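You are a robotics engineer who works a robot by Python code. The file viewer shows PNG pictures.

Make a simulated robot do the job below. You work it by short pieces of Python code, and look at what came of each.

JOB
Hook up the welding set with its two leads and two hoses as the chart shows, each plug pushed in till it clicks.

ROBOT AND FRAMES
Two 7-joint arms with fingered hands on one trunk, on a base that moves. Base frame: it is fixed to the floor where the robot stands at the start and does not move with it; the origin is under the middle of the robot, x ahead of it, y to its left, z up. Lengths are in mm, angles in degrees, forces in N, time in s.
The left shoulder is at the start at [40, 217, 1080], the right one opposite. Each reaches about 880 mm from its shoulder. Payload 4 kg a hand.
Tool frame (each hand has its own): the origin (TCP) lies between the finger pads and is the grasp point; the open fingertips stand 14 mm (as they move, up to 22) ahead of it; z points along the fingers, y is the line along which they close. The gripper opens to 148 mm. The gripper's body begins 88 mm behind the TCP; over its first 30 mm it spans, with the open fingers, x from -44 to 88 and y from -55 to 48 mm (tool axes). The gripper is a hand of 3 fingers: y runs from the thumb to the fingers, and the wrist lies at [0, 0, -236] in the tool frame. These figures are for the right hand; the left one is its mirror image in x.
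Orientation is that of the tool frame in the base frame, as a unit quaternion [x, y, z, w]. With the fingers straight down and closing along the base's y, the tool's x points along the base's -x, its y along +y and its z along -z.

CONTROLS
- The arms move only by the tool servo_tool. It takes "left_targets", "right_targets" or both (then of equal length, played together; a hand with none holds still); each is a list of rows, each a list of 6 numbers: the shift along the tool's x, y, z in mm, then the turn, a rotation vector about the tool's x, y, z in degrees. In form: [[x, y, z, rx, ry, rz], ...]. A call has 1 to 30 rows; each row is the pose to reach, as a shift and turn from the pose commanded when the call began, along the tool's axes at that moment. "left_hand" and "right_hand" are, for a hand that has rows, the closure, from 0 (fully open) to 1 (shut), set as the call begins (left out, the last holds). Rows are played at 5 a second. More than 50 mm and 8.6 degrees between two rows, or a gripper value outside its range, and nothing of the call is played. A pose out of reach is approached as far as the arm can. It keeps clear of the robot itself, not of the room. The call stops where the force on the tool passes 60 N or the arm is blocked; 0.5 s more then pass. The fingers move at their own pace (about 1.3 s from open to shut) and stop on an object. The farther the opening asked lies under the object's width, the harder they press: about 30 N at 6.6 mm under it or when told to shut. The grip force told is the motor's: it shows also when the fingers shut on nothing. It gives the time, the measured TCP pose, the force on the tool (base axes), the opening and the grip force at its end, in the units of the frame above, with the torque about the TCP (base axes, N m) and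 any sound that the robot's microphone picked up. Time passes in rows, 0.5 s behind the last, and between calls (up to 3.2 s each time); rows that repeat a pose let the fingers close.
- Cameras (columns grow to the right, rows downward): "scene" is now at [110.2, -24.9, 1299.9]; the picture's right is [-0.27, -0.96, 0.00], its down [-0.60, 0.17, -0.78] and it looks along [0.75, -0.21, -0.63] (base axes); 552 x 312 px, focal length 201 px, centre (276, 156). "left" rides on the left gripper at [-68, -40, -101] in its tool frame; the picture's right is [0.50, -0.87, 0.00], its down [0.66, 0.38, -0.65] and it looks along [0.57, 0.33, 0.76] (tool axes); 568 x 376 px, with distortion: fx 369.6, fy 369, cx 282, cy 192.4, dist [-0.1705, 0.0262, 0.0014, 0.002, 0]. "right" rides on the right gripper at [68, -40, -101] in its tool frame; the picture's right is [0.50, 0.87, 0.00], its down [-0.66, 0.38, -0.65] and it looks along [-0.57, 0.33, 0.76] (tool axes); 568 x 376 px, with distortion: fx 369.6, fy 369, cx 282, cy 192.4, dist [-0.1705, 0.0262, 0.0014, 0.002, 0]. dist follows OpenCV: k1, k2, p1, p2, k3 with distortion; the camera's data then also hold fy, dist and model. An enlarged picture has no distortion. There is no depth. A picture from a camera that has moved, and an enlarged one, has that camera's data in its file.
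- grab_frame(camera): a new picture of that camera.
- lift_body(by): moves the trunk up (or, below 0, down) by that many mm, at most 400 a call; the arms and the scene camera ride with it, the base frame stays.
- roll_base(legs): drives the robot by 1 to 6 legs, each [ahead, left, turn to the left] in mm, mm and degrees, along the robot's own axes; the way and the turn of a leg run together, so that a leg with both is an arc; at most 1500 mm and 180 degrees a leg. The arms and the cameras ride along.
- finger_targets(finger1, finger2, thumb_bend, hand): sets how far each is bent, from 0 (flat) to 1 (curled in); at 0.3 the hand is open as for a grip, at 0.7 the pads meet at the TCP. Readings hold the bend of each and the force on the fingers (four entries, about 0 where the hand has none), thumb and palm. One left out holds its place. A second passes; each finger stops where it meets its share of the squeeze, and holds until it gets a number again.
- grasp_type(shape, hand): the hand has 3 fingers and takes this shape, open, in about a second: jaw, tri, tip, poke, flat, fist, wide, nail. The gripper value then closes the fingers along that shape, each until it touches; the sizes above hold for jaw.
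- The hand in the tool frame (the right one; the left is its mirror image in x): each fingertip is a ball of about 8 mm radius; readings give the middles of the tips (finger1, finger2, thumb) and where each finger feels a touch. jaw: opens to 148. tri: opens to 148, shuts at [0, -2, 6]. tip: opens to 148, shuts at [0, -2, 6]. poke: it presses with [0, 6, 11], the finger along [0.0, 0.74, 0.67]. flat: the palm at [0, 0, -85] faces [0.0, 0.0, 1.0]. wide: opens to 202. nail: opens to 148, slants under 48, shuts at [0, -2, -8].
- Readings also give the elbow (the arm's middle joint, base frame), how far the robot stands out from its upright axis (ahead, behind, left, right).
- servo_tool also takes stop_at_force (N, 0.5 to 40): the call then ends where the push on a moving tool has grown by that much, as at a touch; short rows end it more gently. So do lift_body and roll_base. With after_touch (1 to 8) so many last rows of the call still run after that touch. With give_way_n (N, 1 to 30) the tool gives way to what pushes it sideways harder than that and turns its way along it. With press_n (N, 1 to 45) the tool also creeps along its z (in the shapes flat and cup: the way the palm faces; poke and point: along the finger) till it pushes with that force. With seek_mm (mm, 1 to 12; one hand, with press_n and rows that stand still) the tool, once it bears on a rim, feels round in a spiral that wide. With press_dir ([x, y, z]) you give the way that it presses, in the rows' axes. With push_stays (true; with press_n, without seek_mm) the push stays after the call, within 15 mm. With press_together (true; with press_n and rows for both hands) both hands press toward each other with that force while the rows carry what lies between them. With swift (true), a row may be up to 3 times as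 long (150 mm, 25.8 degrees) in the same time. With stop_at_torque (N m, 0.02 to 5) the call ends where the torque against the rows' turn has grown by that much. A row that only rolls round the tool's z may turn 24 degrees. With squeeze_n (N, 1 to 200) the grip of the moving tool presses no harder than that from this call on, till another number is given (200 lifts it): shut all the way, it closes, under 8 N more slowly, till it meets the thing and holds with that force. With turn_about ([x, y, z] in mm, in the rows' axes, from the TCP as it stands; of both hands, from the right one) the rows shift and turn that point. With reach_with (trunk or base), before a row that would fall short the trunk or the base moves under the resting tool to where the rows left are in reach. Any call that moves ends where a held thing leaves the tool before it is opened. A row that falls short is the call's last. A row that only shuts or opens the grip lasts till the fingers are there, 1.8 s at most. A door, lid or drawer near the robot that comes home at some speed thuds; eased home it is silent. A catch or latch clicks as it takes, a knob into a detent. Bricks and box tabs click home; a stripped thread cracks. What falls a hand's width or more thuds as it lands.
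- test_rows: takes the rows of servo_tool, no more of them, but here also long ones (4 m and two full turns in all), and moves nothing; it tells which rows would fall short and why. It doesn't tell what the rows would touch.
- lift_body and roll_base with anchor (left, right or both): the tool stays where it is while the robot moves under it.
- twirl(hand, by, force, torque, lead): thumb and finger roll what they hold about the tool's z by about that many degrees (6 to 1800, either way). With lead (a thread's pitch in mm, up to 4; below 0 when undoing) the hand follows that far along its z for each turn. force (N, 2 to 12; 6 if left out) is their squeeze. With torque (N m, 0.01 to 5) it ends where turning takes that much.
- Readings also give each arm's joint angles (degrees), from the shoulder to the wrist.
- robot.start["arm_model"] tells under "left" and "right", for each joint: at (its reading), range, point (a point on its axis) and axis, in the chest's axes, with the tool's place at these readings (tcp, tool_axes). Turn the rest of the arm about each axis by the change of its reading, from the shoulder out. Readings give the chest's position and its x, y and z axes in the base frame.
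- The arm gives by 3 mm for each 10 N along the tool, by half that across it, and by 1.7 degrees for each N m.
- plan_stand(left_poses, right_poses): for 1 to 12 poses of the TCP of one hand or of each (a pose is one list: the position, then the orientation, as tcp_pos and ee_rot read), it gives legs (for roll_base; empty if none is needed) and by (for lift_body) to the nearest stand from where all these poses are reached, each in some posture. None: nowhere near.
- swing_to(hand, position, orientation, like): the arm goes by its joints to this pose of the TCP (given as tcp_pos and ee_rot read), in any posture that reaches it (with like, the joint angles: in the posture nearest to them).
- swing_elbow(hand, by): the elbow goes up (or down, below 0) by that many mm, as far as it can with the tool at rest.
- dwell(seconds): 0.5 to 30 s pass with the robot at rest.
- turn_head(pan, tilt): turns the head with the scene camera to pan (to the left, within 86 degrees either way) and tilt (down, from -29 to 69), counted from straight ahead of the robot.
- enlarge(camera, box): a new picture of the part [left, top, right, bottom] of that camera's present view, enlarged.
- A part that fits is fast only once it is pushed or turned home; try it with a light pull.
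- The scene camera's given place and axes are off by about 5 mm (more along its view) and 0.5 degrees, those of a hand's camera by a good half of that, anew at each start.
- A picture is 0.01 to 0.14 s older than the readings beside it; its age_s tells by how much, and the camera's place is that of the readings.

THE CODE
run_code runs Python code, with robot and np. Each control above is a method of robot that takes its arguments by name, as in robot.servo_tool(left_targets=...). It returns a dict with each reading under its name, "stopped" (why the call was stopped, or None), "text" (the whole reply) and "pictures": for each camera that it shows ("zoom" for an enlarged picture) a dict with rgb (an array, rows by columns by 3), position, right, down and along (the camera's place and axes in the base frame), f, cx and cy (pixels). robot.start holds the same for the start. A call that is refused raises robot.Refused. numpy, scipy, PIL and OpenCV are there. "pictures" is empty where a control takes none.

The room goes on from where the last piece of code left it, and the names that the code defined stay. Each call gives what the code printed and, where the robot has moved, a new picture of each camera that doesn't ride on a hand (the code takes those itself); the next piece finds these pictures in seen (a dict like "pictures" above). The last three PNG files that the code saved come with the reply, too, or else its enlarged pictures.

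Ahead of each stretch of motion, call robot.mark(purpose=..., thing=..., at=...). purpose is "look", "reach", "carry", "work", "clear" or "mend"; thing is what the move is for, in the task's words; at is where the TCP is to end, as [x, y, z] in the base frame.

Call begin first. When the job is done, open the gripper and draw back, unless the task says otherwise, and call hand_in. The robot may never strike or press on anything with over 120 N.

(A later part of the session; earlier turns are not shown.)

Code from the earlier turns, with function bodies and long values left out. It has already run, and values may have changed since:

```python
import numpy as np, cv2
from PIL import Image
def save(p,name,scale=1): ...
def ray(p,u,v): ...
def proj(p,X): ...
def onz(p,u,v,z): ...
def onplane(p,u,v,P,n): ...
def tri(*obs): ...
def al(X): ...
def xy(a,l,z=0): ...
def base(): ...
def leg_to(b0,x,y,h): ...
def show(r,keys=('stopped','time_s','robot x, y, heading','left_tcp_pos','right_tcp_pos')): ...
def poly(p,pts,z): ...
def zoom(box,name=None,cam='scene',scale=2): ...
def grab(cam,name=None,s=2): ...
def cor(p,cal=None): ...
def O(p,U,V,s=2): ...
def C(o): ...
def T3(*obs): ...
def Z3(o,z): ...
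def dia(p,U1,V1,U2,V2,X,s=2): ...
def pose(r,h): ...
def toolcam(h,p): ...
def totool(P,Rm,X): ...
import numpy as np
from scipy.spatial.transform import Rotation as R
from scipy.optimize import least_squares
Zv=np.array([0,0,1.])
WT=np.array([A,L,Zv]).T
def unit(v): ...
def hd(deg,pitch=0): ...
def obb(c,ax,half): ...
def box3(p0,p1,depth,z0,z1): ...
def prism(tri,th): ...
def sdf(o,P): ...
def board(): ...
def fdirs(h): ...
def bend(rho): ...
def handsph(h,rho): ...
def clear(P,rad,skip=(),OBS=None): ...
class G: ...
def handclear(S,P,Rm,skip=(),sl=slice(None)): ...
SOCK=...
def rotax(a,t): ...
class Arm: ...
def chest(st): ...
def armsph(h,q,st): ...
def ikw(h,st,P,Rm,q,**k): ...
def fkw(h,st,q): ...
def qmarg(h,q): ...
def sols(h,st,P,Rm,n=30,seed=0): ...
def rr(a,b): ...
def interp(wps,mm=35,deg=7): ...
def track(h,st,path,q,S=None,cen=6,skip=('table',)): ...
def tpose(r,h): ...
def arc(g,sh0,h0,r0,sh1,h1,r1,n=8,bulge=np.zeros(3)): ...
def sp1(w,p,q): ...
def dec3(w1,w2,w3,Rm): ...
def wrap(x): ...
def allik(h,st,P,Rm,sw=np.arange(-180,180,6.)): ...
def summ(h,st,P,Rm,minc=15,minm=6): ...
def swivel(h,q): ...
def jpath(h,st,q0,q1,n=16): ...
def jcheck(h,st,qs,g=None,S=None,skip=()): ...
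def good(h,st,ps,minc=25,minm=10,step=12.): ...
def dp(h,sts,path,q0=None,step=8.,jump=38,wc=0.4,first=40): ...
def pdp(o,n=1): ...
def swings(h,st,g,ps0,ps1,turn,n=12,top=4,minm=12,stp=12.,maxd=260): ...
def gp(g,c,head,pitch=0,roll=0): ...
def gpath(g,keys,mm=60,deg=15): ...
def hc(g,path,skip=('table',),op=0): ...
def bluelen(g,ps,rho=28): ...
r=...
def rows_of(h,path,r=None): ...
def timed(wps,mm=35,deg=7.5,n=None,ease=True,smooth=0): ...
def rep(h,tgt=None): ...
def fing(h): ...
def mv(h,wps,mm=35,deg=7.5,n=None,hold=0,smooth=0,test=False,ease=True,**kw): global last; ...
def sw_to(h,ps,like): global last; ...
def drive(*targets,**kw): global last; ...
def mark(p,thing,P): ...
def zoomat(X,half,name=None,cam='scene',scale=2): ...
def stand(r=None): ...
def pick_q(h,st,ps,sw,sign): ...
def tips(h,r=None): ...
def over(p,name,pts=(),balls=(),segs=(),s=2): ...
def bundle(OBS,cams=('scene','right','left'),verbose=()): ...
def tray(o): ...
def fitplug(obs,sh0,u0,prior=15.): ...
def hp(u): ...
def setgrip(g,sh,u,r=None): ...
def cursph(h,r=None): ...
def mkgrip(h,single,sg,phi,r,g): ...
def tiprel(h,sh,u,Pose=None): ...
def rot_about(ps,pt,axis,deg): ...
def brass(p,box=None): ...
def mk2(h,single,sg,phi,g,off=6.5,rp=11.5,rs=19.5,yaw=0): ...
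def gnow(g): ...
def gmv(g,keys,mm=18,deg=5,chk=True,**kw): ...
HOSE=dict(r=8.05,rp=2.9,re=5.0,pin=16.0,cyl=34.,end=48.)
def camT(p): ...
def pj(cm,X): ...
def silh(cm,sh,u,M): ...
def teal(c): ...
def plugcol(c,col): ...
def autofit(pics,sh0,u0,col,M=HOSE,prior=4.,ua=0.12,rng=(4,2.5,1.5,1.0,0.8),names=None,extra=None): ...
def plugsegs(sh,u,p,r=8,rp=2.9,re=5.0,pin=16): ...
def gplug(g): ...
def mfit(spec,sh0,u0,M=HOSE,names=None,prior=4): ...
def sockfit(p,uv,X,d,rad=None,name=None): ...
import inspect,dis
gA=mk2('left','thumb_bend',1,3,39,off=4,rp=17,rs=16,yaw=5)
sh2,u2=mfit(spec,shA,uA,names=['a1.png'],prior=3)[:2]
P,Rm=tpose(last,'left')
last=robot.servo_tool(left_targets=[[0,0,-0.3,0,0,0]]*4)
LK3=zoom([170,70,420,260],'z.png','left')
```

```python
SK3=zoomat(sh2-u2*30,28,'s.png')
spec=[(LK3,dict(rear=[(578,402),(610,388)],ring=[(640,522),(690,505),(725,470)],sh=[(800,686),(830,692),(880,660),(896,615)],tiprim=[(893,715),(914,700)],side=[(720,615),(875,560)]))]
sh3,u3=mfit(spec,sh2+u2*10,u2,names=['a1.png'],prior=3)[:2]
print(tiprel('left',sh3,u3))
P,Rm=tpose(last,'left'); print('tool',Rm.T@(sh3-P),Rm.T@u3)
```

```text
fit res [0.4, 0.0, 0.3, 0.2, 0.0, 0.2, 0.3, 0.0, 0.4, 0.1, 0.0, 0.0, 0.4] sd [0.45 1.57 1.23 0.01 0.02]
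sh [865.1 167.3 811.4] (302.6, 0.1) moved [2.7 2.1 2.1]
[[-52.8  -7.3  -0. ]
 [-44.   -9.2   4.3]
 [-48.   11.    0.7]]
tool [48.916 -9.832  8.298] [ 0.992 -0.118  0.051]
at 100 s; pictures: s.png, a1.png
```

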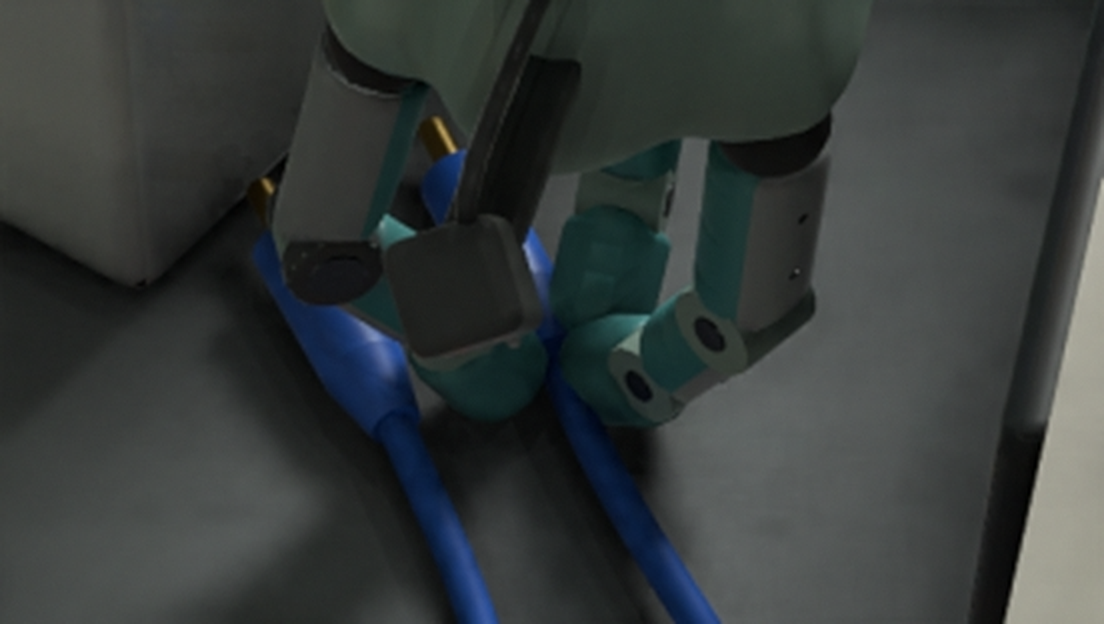

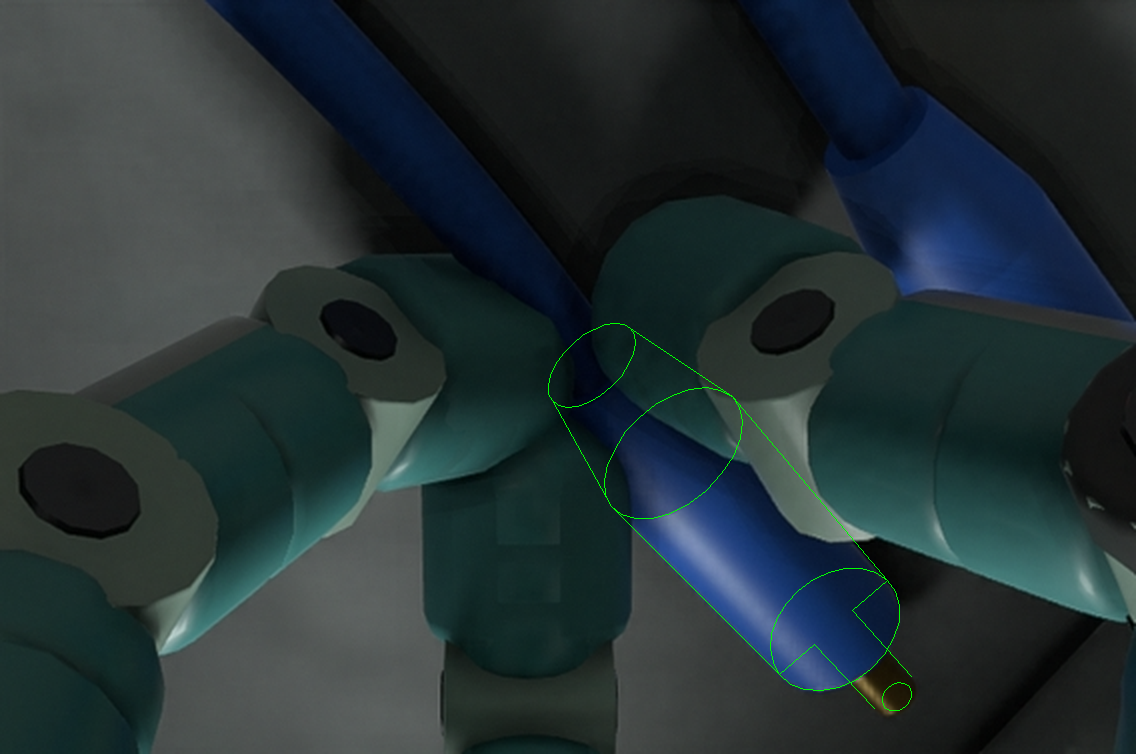

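```python
setgrip(gA,sh3,u3); print(gA.sh,gA.u,gA.left,gnow(gA))
def tp(g,tip,head,pitch=0,roll=0,pin=16):
    d=hd(head,pitch); return g.pose(np.array(tip,float)-d*pin,d,roll)
X,d=SOCK['SUPPLY']; X=np.array([898.3,153.9,860.])
cur=tpose(last,'left'); print('roll0 diff',rr(cur[1],gA.pose(sh3,u3)[1]))
tip0=sh3+u3*16
pre=X-d*9
w1=tp(gA,tip0+[2,0,8],303,0); w2=tp(gA,[pre[0],pre[1],826],318,1)
print(w1[0],w2[0],handclear(cursph('left'),*w2,skip=('table',)))
mark('carry','blue hose plug to COOLER SUPPLY',tp(gA,pre,318,3)[0])
mv('left',[w1,w2],mm=8,deg=3,smooth=3); fing('left')
LK4=zoom([170,70,420,260],'z.png','left'); SK4=zoomat(gplug(gA)[0]-hd(318)*30,60,'s.png')
sh_,u_=gplug(gA); over(LK4,'z.png',segs=plugsegs(sh_,u_,LK4))
```

```text
[48.916 -9.832  8.298] [ 0.992 -0.118  0.051] [ 0. -1.  0.] [844.148 200.158 811.348 302.6     0.1     0.04 ]
roll0 diff 0.039851637382166544
[836.444 207.085 825.256] [838.228 198.861 830.622] (32.2, 'torch', 21)
left stop None t 102.3 P [838.3 199.5 830.2] F [0.4 1.4 0. ] T [ 0.02  0.01 -0.02] q [  80.   17.  -88.   71.  110. -105.   38.] sw 86 elbow [1036.  406. 1092.] err [ 0.1  0.6 -0.4] 0.29
  >> left_touch: [-, -, [2.0, -10.3, 5.7]]
  >> left joints allow a turn about the tool's z of: [210.0, -140.0]
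left tips [[-2.6, 3.6, 5.7], [6.6, 4.5, 1.8], [0.1, -15.1, 5.1]] bend [0.71, 0.71, 0.65] ff [0.0, 0.0, 0.1, 0.0, 8.6, 0.0] w 10.8 gf 21.2
at 102 s; pictures: scene, s.png, z.png
```

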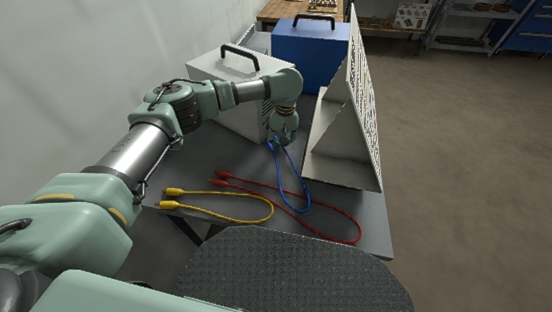

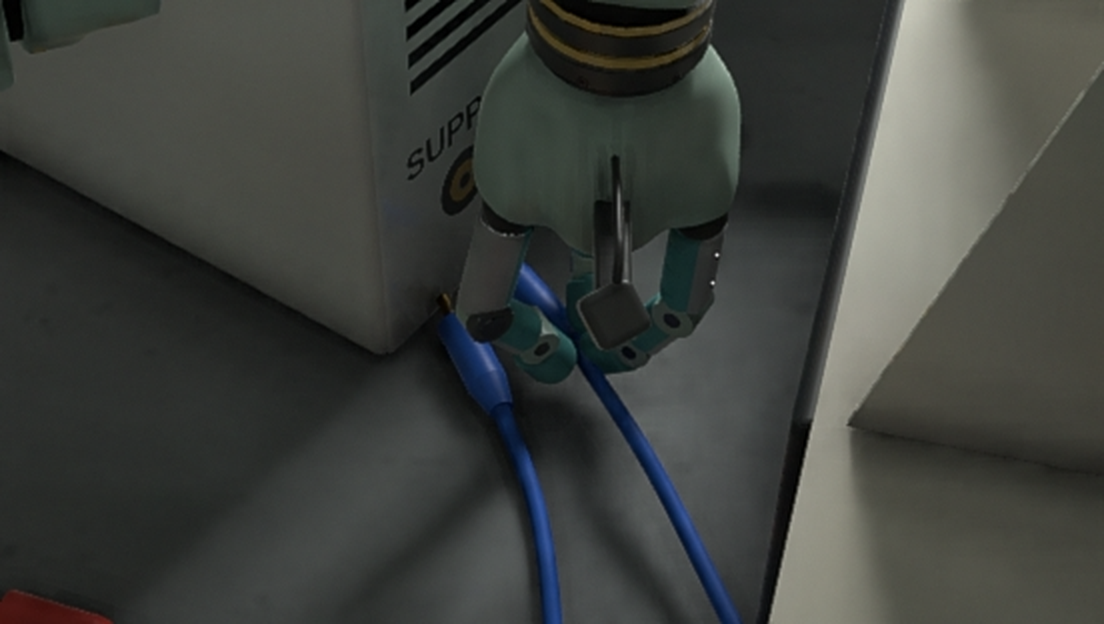

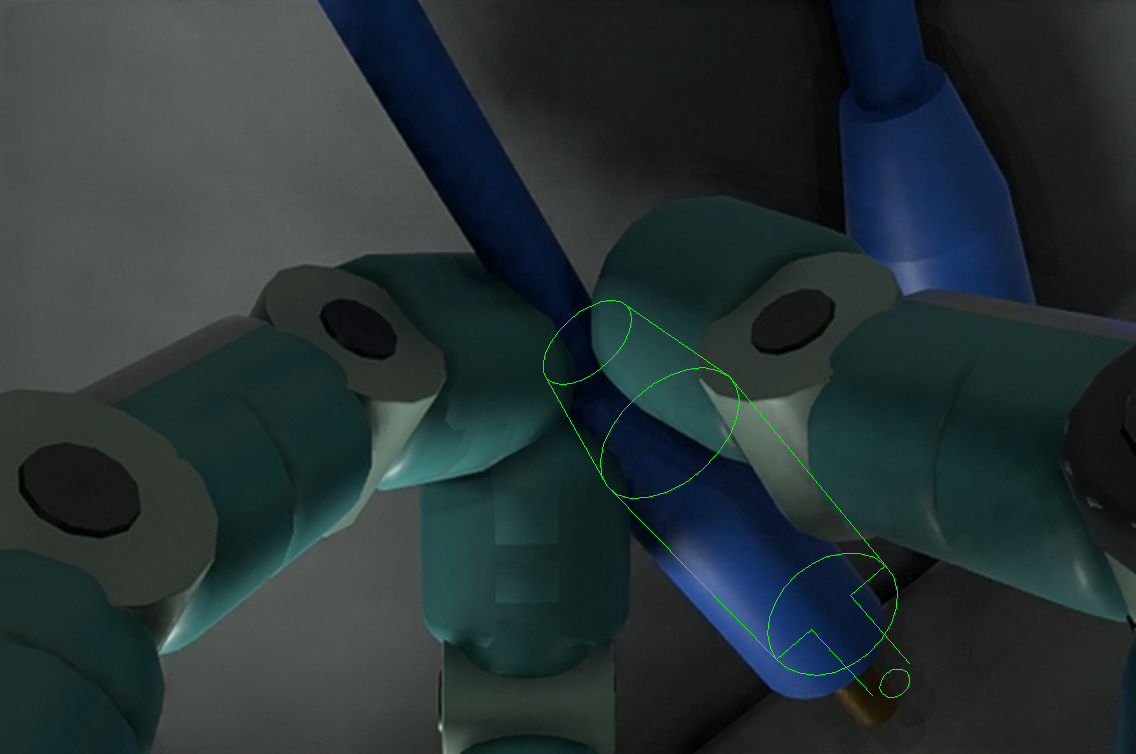

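```python
def tpic(p,h):
    m=1 if h=='right' else -1
    c=np.array([m*68,-40,-101.]); Ct=np.array([[0.50,m*0.866,0.],[-m*0.657,0.38,-0.651],[-m*0.564,0.326,0.759]]); U,_,V=np.linalg.svd(Ct); Ct=U@V
    Cw=np.array([WT.T@np.array(p[k]) for k in ('right','down','along')]); U,_,V=np.linalg.svd(Cw); Cw=U@V
    Rm=Cw.T@Ct; return WT.T@np.array(p['position'])-Rm@c,Rm
w3=tp(gA,pre,319,3)
mv('left',[w3],mm=9,deg=3); fing('left')
LK5f=grab('left','l.png'); LK5=zoom([230,110,450,256],'z.png','left')
for p in (LK5f,LK5): t=tpic(p,'left'); print(t[0]-tpose(last,'left')[0],rr(t[1],tpose(last,'left')[1]))
```

```text
left stop None t 103.9 P [837.9 197.  860.7] F [-0.4  2.  -1. ] T [-0.03 -0.   -0.03] q [  84.   17.  -88.   73.  113. -108.   43.] sw 87 elbow [1036.  406. 1114.] err [ 0.4 -1.  -1.6] 0.28
  >> left_touch: [-, -, [1.9, -9.2, 5.6]]
  >> left joints allow a turn about the tool's z of: [220.0, -160.0]
left tips [[-2.6, 3.6, 5.7], [6.1, 5.5, 2.0], [0.1, -14.0, 4.6]] bend [0.71, 0.71, 0.65] ff [0.0, 0.0, 0.0, 0.0, 11.7, 0.0] w 10.8 gf 30.0
[-1.098 -1.44   2.72 ] 0.1886306817987451
[-1.098 -1.44   2.72 ] 0.1886306817987451
at 104 s; pictures: scene, l.png, z.png
```

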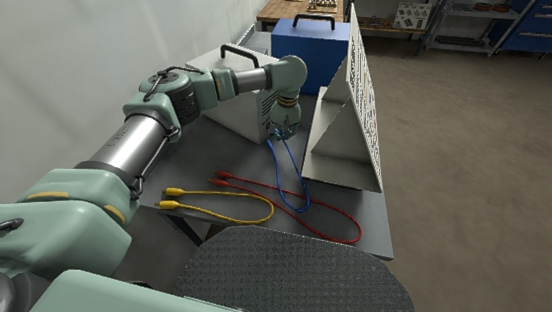

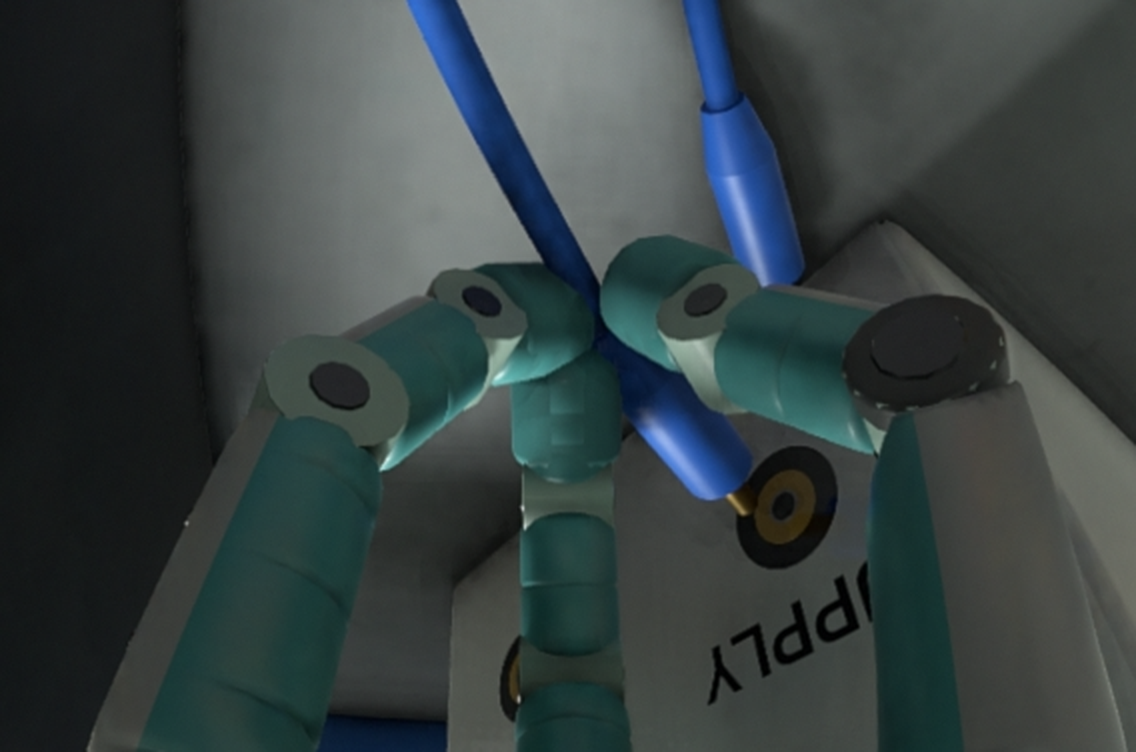

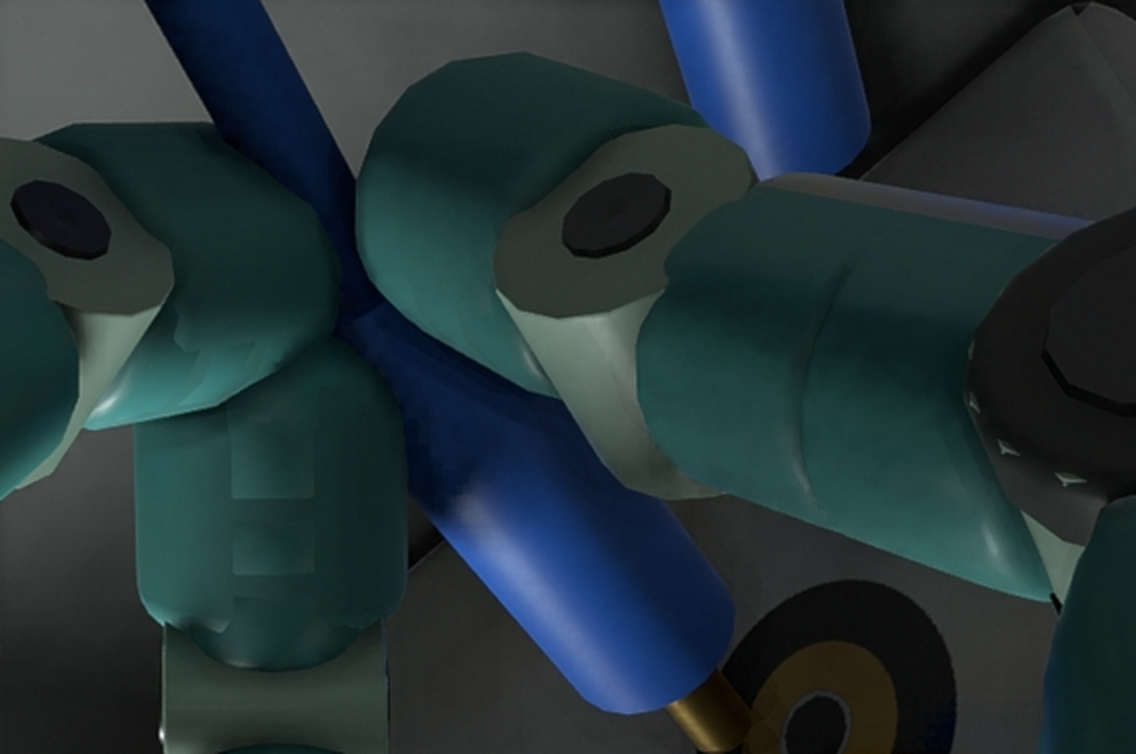

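```python
LK6=zoom([300,190,436,290],'z.png','left')
SK6=zoomat(X-d*20,26,'s.png')
print(LK6['rgb'].shape,SK6['rgb'].shape)
def bright(name,gam=0.6):
    im=np.array(Image.open(name)).astype(float)/255; Image.fromarray((np.clip(im**gam*1.15,0,1)*255).astype(np.uint8)).save(name)
bright('z.png'); bright('s.png')
```

```text
(377, 568, 3) (312, 552, 3)
at 104 s; pictures: z.png, s.png
```

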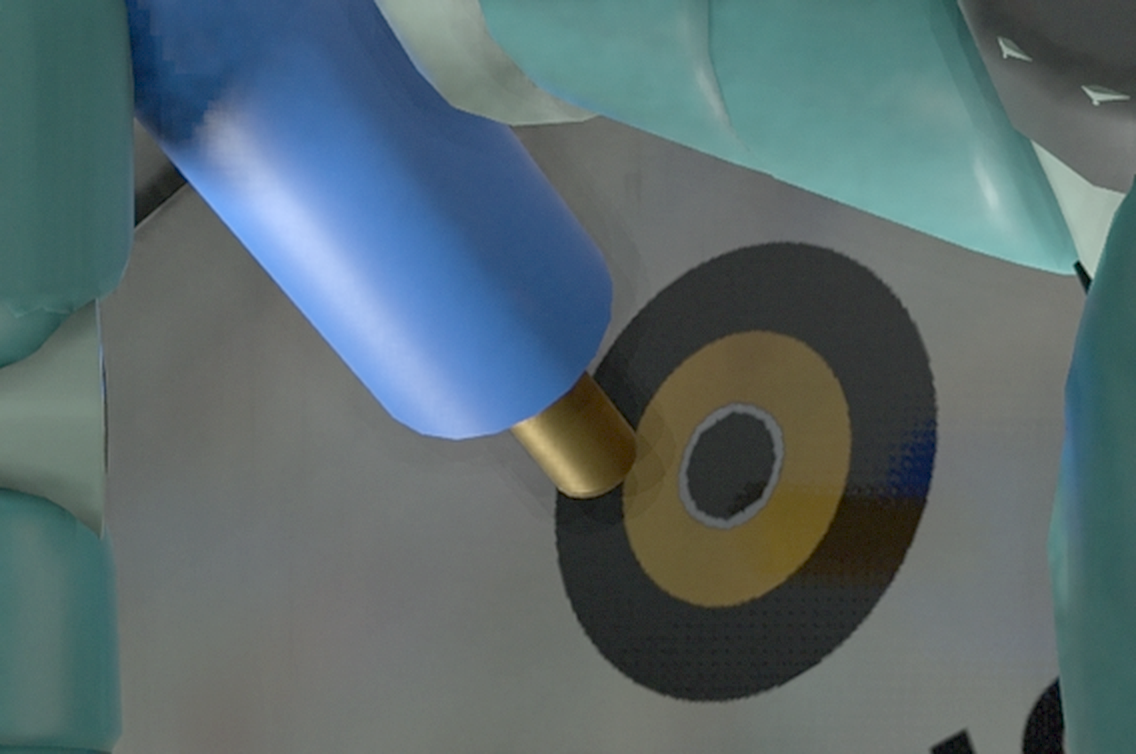

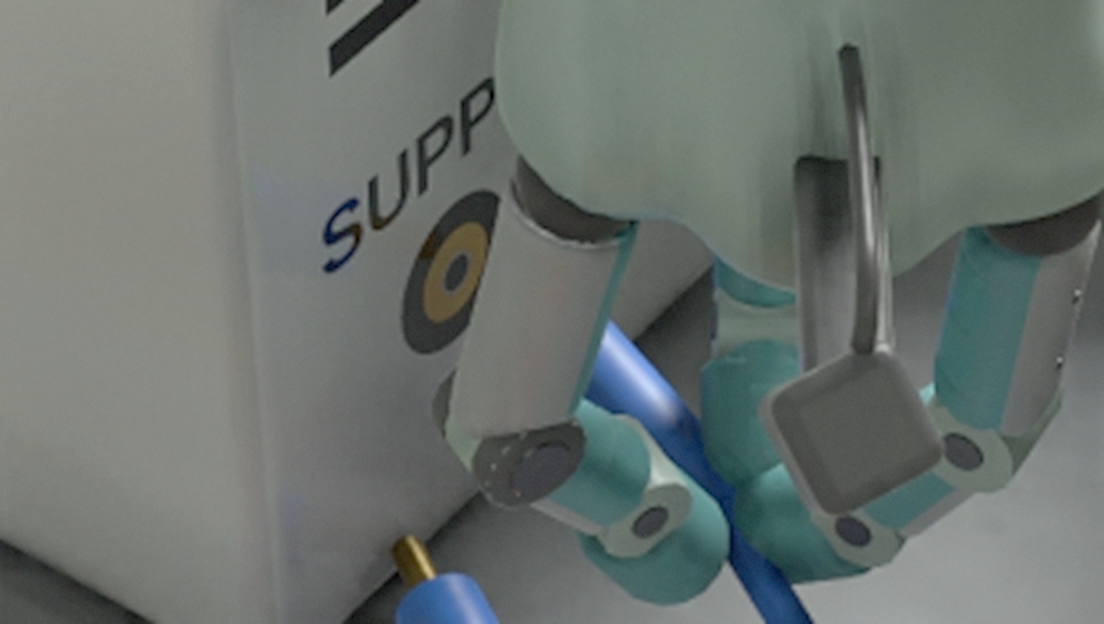

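```python
sh_,u_=gplug(gA)
spec=[(LK6,dict(sh=[(420,434),(458,439),(500,432),(590,365),(610,320),(611,280)],side=[(190,182),(290,296),(385,408),(520,138),(600,258)],pin=[(513,431),(555,486),(590,378),(633,434)],tiprim=[(585,498),(612,490),(634,464)])),
      (LK5,dict(rear=[(340,325),(382,305)],ring=[(412,492)])),
      (SK6,dict(side=[(612,323),(660,372),(590,400)]))]
sh6,u6=mfit(spec,sh_,u_,names=['a1.png'],prior=3)[:2]
spec2=spec[:2]
sh6b,u6b=mfit(spec2,sh_,u_,prior=3)[:2]
uv=brass(LK6); print(len(uv))
r=sockfit(LK6,uv,X,d,name='a2.png'); print(r)
r2=sockfit(LK6,uv,X,d,rad=9.15); print(r2)
print(tiprel('left',sh6,u6,tpic(LK6,'left')))
```

```text
fit res [0.1, 0.0, 0.0, 0.0, 0.0, 0.0, 0.1, 0.0, 0.1, 0.2, 0.2, 0.1, 0.2, 0.0, 0.0, 0.1, 0.1, 0.0, 0.3, 0.4, 1.2, 3.1, 2.6, 1.6] sd [0.66 1.16 0.9  0.01 0.02]
sh [878.4 159.8 858.9] (316.7, 5.8) moved [-0.1 -7.3  1.4]
fit res [0.1, 0.1, 0.1, 0.1, 0.1, 0.1, 0.3, 0.3, 0.2, 0.2, 0.3, 0.0, 0.2, 0.0, 0.1, 0.1, 0.0, 0.1, 0.3, 0.2, 0.9] sd [0.72 1.23 0.96 0.01 0.02]
sh [877.  162.1 860.8] (316.4, 4.5) moved [-1.5 -4.9  3.4]
3
Traceback (most recent call last):
  File "code97", line 9, in <module>
    r=sockfit(LK6,uv,X,d,name='a2.png'); print(r)
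  File "code75", line 5, in sockfit
    cs,_=cv2.findContours(m,cv2.RETR_EXTERNAL,cv2.CHAIN_APPROX_NONE); q=(uv[0]/2,uv[1]/2); c=max(cs,key=lambda c:cv2.pointPolygonTest(c,q,True)+1e-4*len(c))[:,0].astype(float)
                                                                         ~~~~~^~
TypeError: unsupported operand type(s) for /: 'list' and 'int'
at 104 s; pictures: a1.png
```

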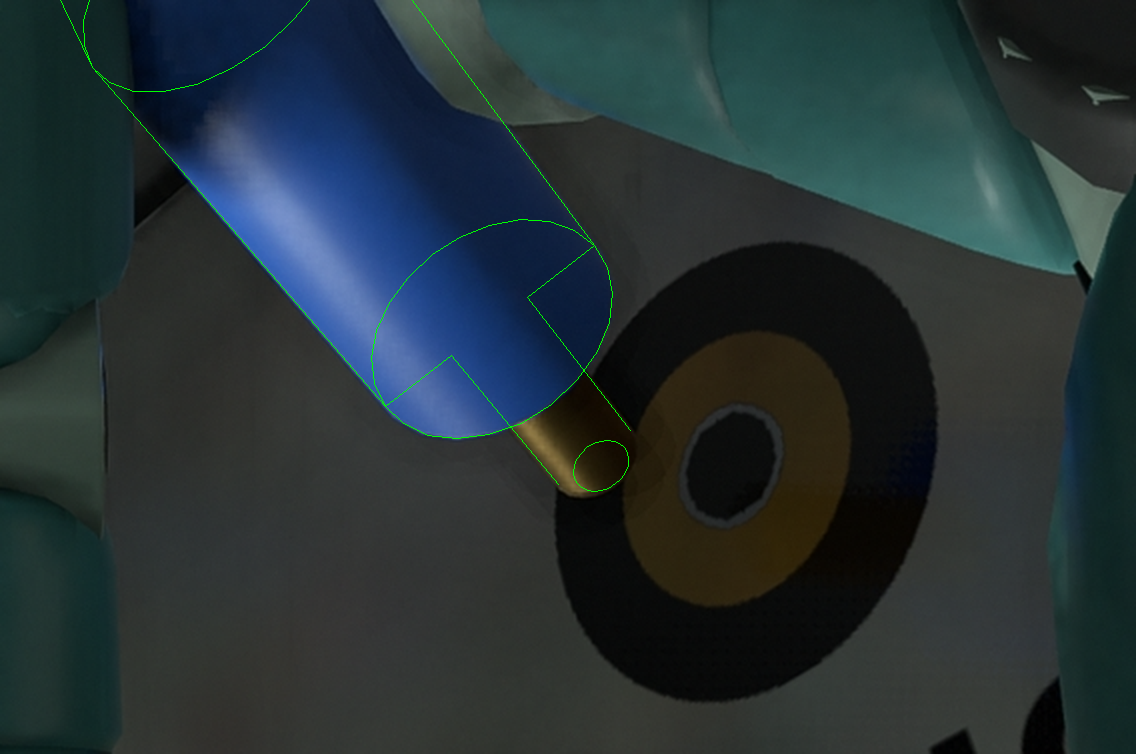

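```python
def ray(p,U,V):
    cm=camT(p); u=(U+.5)/2-.5; v=(V+.5)/2-.5
    return cm[0],unit(cm[1].T@np.array([(u-cm[4])/cm[2],(v-cm[5])/cm[3],1.]))
def onplane(p,U,V,X,n):
    c,r=ray(p,U,V); return c+r*((X-c)@n)/(r@n)
def ringfit(p,pts,X,d,rad,fitn=False):
    def un(v): return X+v[:3],(hd(hp(d)[0]+v[3],v[4]) if fitn else d)
    def res(v):
        c,n=un(v); return [np.linalg.norm(onplane(p,*q,c,n)-c)-rad for q in pts]+list(v[:3]*0.003)
    s=least_squares(res,np.zeros(5)); c,n=un(s.x); print('ring',c.round(1),hp(n),'rms %.2f'%np.sqrt(np.mean(s.fun[:-3]**2))); return c,n
br=[(763,331),(820,352),(848,410),(850,450),(830,525),(780,585),(720,607),(660,585),(624,520),(650,402),(700,350)]
bk=[(790,242),(880,275),(930,360),(937,415),(915,530),(840,640),(770,690),(710,702),(620,668),(562,570),(556,520),(620,335),(700,264)]
Xs,_=ringfit(LK6,br,X,d,9.15); ringfit(LK6,br,X,d,9.15,True)
print([round(np.linalg.norm(onplane(LK6,*q,Xs,d)-Xs),2) for q in bk]); ringfit(LK6,bk,X,d,15.3,True)
print('hole',[round(np.linalg.norm(onplane(LK6,*q,Xs,d)-Xs),2) for q in [(738,403),(784,450),(725,529),(680,480),(738,412),(777,450),(725,521),(686,480)]])
lft=np.cross(Zv,d)
for s_,uu in ((sh6,u6),(sh6b,u6b)):
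    t=s_+uu*16-Xs; print('tip rel socket (axial,left,up)',(t@d).round(1),(t@lft).round(1),t[2].round(1)); print(tiprel('left',s_,uu,tpic(LK6,'left')))
c,r=ray(LK6,732,466); print('sight',r@d,r@lft,r[2],np.linalg.norm(Xs-c))
```

```text
ring [897.8 151.4 861.5] (336.3, 0.0) rms 0.07
ring [897.5 151.7 861.8] (336.6, 0.2) rms 0.07
[np.float64(15.27), np.float64(15.49), np.float64(15.41), np.float64(15.28), np.float64(15.05), np.float64(14.89), np.float64(15.18), np.float64(15.18), np.float64(15.0), np.float64(15.05), np.float64(15.08), np.float64(15.05), np.float64(15.24)]
ring [898.  151.3 861.3] (336.6, 0.9) rms 0.08
hole [np.float64(4.26), np.float64(4.05), np.float64(4.14), np.float64(4.29), np.float64(3.64), np.float64(3.52), np.float64(3.61), np.float64(3.8)]
tip rel socket (axial,left,up) -6.1 -5.4 -1.0
[[-57.   -6.    4.4]
 [-48.5  -8.5   8.1]
 [-53.   11.4   5.4]]
tip rel socket (axial,left,up) -8.4 -3.9 0.5
[[-54.5  -7.    0.9]
 [-46.1  -9.4   4.9]
 [-50.6  10.4   2. ]]
sight 0.7179218633286925 -0.451394898308051 -0.5299347544142794 181.21658167974888
at 104 s; pictures: none, as the robot has not moved
```

```python
def hold_from(p,h,sh,u):
    P,Rm=tpic(p,h); return Rm.T@(sh-P),Rm.T@u
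def stepped(h,pt_tool,steps):
    "steps: list of (translation world, rotvec world deg) cumulative from now, about the tool point"
    P,Rm=tpose(last,h); c=P+Rm@pt_tool; out=[]
    for t,rv in steps:
        Q=R.from_rotvec(np.radians(rv)).as_matrix(); out.append((c+np.array(t,float)+Q@(P-c),Q@Rm))
    return out
shT,uT=hold_from(LK6,'left',sh6b,u6b); tipT=shT+16*uT
t=sh6b+u6b*16-Xs
dt=(-2.8*d+1.2*lft)-t; lp=np.cross(Zv,hd(319))
mark('work','blue hose plug into COOLER SUPPLY',tp(gA,X+d*16,336.3)[0])
mv('left',stepped('left',tipT,[(dt,Zv*5+lp*2)]),n=4); fing('left')
LK7=zoom([300,190,436,290],'z.png','left'); bright('z.png'); LK7w=zoom([230,110,450,256],'z2.png','left'); bright('z2.png')
```

```text
left stop None t 105.1 P [840.5 195.5 863.6] F [-0.8  1.4 -0.5] T [-0.02 -0.01 -0.02] q [  84.   17.  -88.   70.  115. -108.   45.] sw 87 elbow [1034.  401. 1117.] err [-1.   0.8  1.1] 0.60
  >> left_touch: [-, -, [1.8, -9.1, 5.9]]
  >> left joints allow a turn about the tool's z of: [230.0, -150.0]
left tips [[-2.6, 3.6, 5.7], [6.1, 5.5, 2.0], [0.1, -14.0, 4.6]] bend [0.71, 0.71, 0.65] ff [0.1, 0.0, 0.1, 0.1, 11.1, 0.0] w 10.8 gf 30.0
at 105 s; pictures: scene, z.png, z2.png
```

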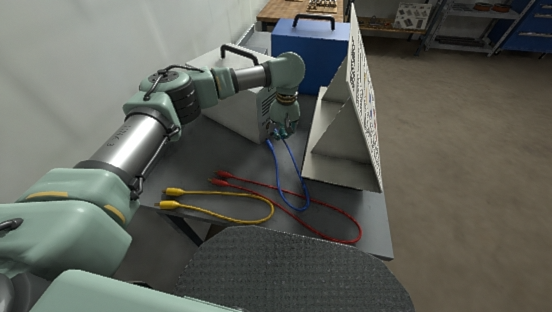

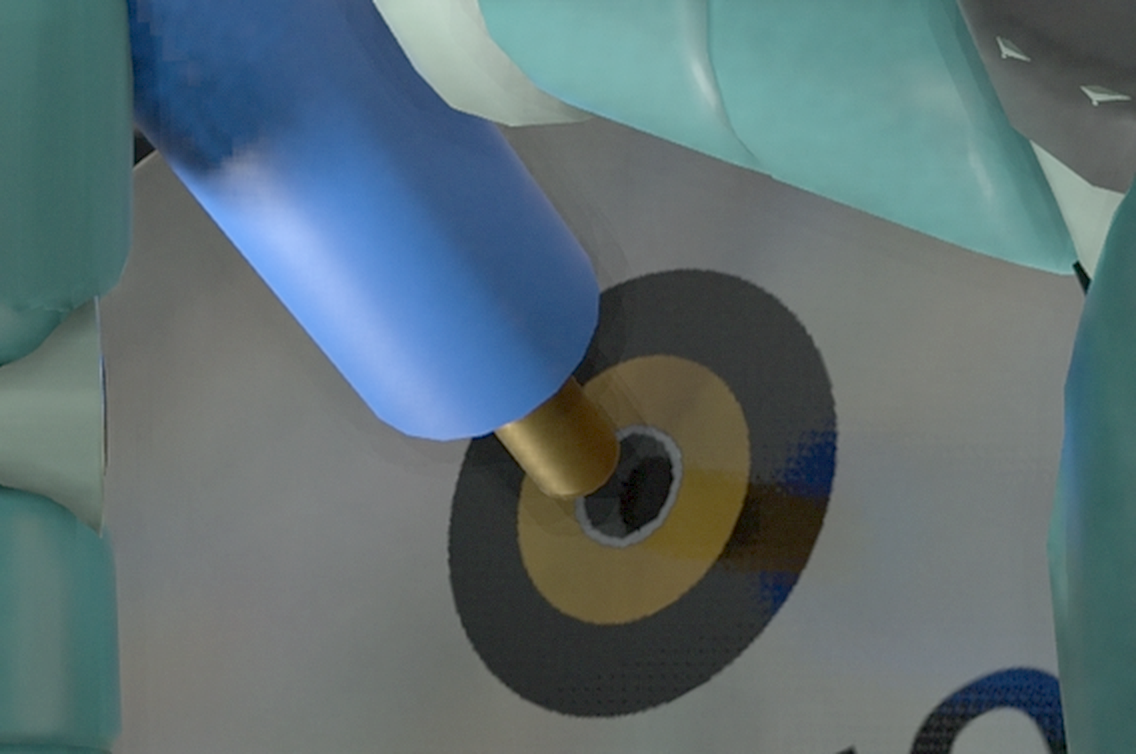

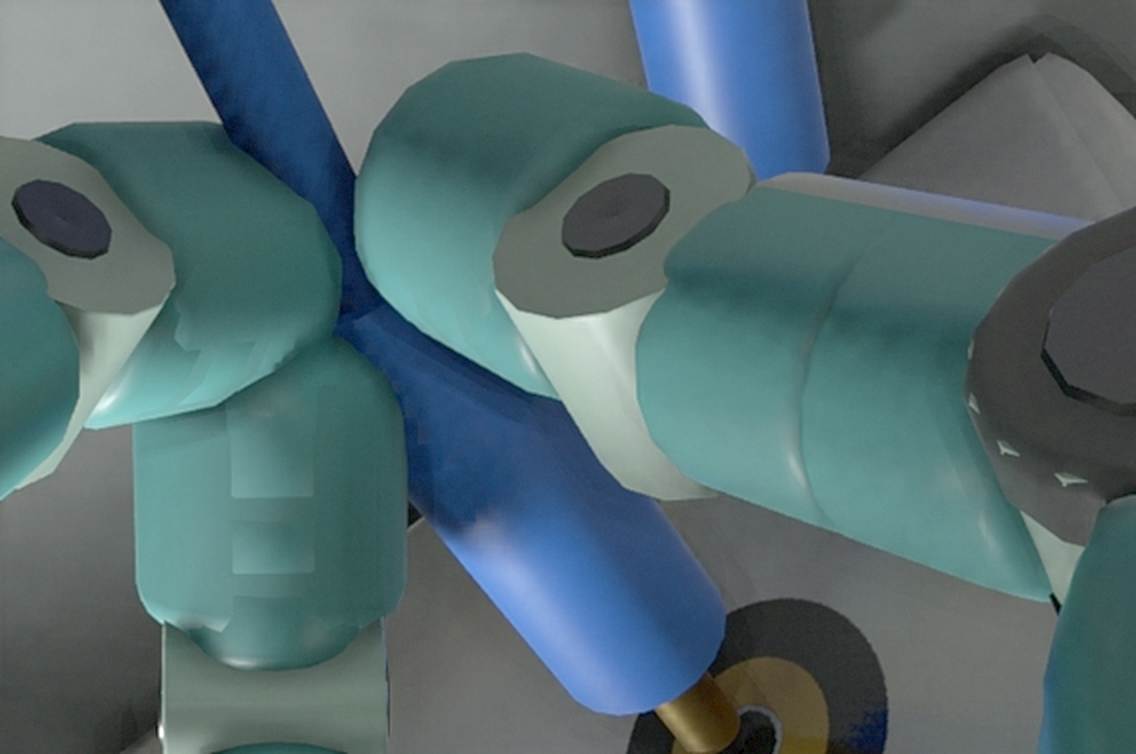

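```python
def meas(p,spec,br,shT,uT,Xs,d,M=HOSE,h='left',rad=9.15,extra=(),prior=1.5,name=None):
    P,Rm=tpic(p,h); sh,u=mfit([(p,spec)]+list(extra),P+Rm@shT,Rm@uT,M=M,prior=prior,names=[name] if name else None)[:2]
    Xs,_=ringfit(p,br,Xs,d,rad); lf=np.cross(Zv,d); t=sh+u*M['pin']-Xs
    print('tip rel socket axial %.1f left %.1f up %.1f; yaw off %.1f pitch %.1f'%(t@d,t@lf,t[2],wrap(hp(u)[0]-hp(d)[0]),hp(u)[1])); print(tiprel(h,sh,u,(P,Rm)))
    return Rm.T@(sh-P),Rm.T@u,t,u,Xs
spec=dict(sh=[(408,436),(445,441),(488,434),(578,368),(597,322),(598,283)],side=[(170,165),(275,292),(372,408),(505,138),(587,260)],pin=[(497,433),(540,486),(575,382),(616,436)],tiprim=[(568,498),(596,491),(618,464)])
br=[(660,355),(718,375),(745,425),(750,470),(728,545),(675,603),(610,625),(550,600),(517,525),(600,372)]
shT,uT,t,u7,Xs7=meas(LK7,spec,br,shT,uT,Xs,d,extra=[(LK7w,dict(rear=[(340,325),(382,305)],ring=[(410,496)]))])
```

```text
fit res [3.6, 4.5, 5.3, 5.7, 5.1, 4.2, 3.0, 3.0, 3.1, 0.3, 0.8, 1.8, 1.8, 0.4, 0.3, 0.9, 0.3, 0.1, 11.5, 10.9, 13.0] sd [0.5  0.48 0.64 0.02 0.03]
sh [808.  391.2 791.9] (343.1, 14.2) moved [-74.9 226.3 -68.7]
ring [898.6 152.9 861.2] (336.3, 0.0) rms 0.09
tip rel socket axial -163.3 left 183.7 up -65.4; yaw off 6.8 pitch 14.2
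[[  98.2 -180.8   44.3]
 [ 105.7 -186.2   46.8]
 [ 108.3 -166.1   43.2]]
at 105 s; pictures: none, as the robot has not moved
```

```python
import types
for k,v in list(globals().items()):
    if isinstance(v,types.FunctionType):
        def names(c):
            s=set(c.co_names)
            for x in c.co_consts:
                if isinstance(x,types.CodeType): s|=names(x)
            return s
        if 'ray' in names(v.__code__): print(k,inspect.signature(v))
dis.dis(O); dis.dis(T3); dis.dis(Z3)
```

```text
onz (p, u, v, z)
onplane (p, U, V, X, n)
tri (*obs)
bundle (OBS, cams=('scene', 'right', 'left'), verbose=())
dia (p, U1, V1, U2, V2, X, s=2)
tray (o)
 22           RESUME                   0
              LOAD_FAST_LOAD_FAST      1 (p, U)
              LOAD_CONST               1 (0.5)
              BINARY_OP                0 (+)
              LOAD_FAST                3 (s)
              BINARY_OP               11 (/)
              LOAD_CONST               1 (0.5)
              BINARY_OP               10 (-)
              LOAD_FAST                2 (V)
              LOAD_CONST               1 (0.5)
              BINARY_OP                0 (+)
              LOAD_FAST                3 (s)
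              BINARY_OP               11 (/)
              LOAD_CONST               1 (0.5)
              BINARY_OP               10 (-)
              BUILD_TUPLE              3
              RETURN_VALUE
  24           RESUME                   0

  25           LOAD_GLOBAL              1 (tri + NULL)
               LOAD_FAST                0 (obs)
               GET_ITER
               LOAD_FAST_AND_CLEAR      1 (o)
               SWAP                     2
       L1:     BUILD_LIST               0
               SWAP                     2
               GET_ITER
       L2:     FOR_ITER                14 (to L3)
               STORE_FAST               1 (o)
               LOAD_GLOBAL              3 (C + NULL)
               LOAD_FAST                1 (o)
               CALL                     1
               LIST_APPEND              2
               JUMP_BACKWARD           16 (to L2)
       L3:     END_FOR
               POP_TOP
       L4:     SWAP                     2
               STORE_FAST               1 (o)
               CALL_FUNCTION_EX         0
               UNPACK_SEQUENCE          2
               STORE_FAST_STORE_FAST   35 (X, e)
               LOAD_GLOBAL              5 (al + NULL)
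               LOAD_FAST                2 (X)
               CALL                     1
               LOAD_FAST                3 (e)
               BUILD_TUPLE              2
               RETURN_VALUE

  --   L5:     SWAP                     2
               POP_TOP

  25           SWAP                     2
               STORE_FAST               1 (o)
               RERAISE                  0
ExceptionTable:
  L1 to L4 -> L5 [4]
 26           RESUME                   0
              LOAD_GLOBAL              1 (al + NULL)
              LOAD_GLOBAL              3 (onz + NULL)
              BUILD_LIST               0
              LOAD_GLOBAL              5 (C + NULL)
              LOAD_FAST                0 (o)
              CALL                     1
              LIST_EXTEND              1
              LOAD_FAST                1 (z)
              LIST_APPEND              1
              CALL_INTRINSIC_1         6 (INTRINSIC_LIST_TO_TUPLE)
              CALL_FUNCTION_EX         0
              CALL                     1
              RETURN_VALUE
at 105 s; pictures: none, as the robot has not moved
```

```python
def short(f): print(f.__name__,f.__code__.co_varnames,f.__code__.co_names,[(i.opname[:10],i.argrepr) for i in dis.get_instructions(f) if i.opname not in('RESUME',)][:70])
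for f in (onz,tray,C,proj): short(f)
print({k:(v if k!='rgb' else 0) for k,v in cor(LK5f).items()})
```

```text
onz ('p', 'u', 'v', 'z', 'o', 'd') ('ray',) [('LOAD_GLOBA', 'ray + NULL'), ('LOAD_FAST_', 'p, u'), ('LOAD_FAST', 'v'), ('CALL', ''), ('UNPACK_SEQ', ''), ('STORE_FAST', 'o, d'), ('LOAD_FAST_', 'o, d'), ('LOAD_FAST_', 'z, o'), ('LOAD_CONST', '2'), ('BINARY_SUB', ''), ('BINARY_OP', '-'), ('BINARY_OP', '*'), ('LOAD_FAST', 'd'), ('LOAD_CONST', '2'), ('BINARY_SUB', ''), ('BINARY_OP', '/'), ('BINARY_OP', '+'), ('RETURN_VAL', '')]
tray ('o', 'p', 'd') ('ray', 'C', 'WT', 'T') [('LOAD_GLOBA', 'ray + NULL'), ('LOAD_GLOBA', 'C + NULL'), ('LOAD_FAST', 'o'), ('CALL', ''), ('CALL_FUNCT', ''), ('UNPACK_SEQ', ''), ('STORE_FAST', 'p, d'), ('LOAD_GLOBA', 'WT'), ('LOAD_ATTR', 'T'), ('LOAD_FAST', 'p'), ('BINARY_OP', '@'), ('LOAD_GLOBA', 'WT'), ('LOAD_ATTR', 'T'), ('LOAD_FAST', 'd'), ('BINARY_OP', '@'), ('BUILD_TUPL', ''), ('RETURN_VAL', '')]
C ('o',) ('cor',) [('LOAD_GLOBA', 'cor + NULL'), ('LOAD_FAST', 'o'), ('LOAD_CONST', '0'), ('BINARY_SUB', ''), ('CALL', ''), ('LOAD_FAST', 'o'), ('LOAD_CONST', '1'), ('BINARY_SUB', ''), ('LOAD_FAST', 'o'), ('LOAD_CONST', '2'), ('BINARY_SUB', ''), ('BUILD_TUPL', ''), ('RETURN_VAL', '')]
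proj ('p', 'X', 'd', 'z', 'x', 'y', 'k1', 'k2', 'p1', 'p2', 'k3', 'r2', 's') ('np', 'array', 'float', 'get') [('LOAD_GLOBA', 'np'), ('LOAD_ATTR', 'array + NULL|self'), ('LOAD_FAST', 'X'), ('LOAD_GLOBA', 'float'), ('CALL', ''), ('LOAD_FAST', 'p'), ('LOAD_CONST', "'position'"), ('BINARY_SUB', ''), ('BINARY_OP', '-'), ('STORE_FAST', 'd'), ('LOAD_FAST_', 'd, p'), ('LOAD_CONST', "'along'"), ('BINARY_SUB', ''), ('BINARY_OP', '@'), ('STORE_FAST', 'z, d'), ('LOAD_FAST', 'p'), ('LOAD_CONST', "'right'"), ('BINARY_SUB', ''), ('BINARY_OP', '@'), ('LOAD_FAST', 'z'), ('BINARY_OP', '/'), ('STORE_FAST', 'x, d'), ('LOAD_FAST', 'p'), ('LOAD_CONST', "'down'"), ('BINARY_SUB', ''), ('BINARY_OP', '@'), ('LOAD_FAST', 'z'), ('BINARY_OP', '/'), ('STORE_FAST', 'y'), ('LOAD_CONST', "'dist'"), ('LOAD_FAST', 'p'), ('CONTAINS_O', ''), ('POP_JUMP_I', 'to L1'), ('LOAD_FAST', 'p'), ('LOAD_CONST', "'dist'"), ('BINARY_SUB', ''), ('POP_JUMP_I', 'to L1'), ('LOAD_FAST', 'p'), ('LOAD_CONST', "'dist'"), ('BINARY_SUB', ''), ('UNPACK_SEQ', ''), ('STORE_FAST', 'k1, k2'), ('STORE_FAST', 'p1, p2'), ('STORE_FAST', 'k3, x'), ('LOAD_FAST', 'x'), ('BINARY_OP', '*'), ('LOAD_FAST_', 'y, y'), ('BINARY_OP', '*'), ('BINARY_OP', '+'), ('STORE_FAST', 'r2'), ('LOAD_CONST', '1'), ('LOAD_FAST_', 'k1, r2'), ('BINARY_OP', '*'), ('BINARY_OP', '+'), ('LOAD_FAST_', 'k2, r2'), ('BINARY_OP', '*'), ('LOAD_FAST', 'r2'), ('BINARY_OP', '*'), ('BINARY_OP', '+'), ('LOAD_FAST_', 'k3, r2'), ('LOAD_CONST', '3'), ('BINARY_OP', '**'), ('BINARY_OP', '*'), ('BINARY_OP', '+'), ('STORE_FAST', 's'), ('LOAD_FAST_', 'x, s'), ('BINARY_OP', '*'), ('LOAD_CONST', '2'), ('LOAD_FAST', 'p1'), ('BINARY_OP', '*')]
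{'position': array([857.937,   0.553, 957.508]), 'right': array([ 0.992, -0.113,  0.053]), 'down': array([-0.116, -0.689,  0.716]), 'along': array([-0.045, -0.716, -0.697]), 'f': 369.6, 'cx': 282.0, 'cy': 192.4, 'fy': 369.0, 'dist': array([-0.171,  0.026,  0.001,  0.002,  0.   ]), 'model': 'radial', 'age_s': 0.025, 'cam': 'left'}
at 105 s; pictures: none, as the robot has not moved
```

```python
def ray(p,u,v):
    x,y=(u-p['cx'])/p['f'],(v-p['cy'])/p.get('fy',p['f'])
    if p.get('dist') is not None:
        x,y=cv2.undistortPointsIter(np.array([[[x,y]]],float),np.eye(3),np.array(p['dist'],float),None,None,(3,50,1e-9))[0,0]
    return np.array(p['position'],float),unit(np.array(p['right'])*x+np.array(p['down'])*y+np.array(p['along']))
def rayT(p,U,V): return tray(O(p,U,V))
def onplane(p,U,V,X,n):
    c,r=rayT(p,U,V); return c+r*((X-c)@n)/(r@n)
shT,uT=hold_from(LK6,'left',sh6b,u6b)
shT,uT,t,u7,Xs7=meas(LK7,spec,br,shT,uT,Xs,d,extra=[(LK7w,dict(rear=[(340,325),(382,305)],ring=[(410,496)]))])
```

```text
fit res [0.1, 0.1, 0.1, 0.0, 0.1, 0.1, 0.4, 0.3, 0.2, 0.0, 0.2, 0.0, 0.0, 0.1, 0.1, 0.1, 0.0, 0.1, 0.4, 0.3, 1.1] sd [0.58 0.82 0.73 0.01 0.01]
sh [882.3 164.3 860.4] (320.2, 2.2) moved [-0.6 -0.6 -0.2]
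ring [898.6 152.9 861.2] (336.3, 0.0) rms 0.09
tip rel socket axial -4.1 left -0.5 up -0.2; yaw off -16.1 pitch 2.2
[[-54.3  -7.    0.7]
 [-45.9  -9.4   4.7]
 [-50.7  10.4   1.9]]
at 105 s; pictures: none, as the robot has not moved
```

```python
def srel(t,d,a,l,z): return (a-t@d)*d+(l-t@np.cross(Zv,d))*np.cross(Zv,d)+(z-t[2])*Zv
tipT=shT+16*uT
mv('left',stepped('left',tipT,[(srel(t,d,-1.2,0.8,0),Zv*0.5+lp*0.5),(srel(t,d,4.5,-0.3,0),Zv*2.5+lp*1.5)]),n=6,stop_at_force=4); fing('left')
LK8=zoom([300,190,436,290],'z.png','left'); bright('z.png')
```

```text
left stop None t 106.5 P [843.7 191.9 866.4] F [-3.   3.2 -0.7] T [ 0.   -0.01 -0.06] q [  84.   17.  -88.   67.  117. -108.   45.] sw 87 elbow [1034.  400. 1116.] err [-3.1  2.2  0.9] 0.36
  >> left_touch: [-, -, [2.2, -9.2, 6.3]]
  >> left joints allow a turn about the tool's z of: [230.0, -150.0]
left tips [[-2.6, 3.6, 5.7], [6.1, 5.5, 2.0], [0.1, -14.0, 4.6]] bend [0.71, 0.72, 0.65] ff [0.0, 0.0, 0.0, 0.0, 11.9, 0.0] w 10.8 gf 30.0
at 107 s; pictures: scene, z.png
```

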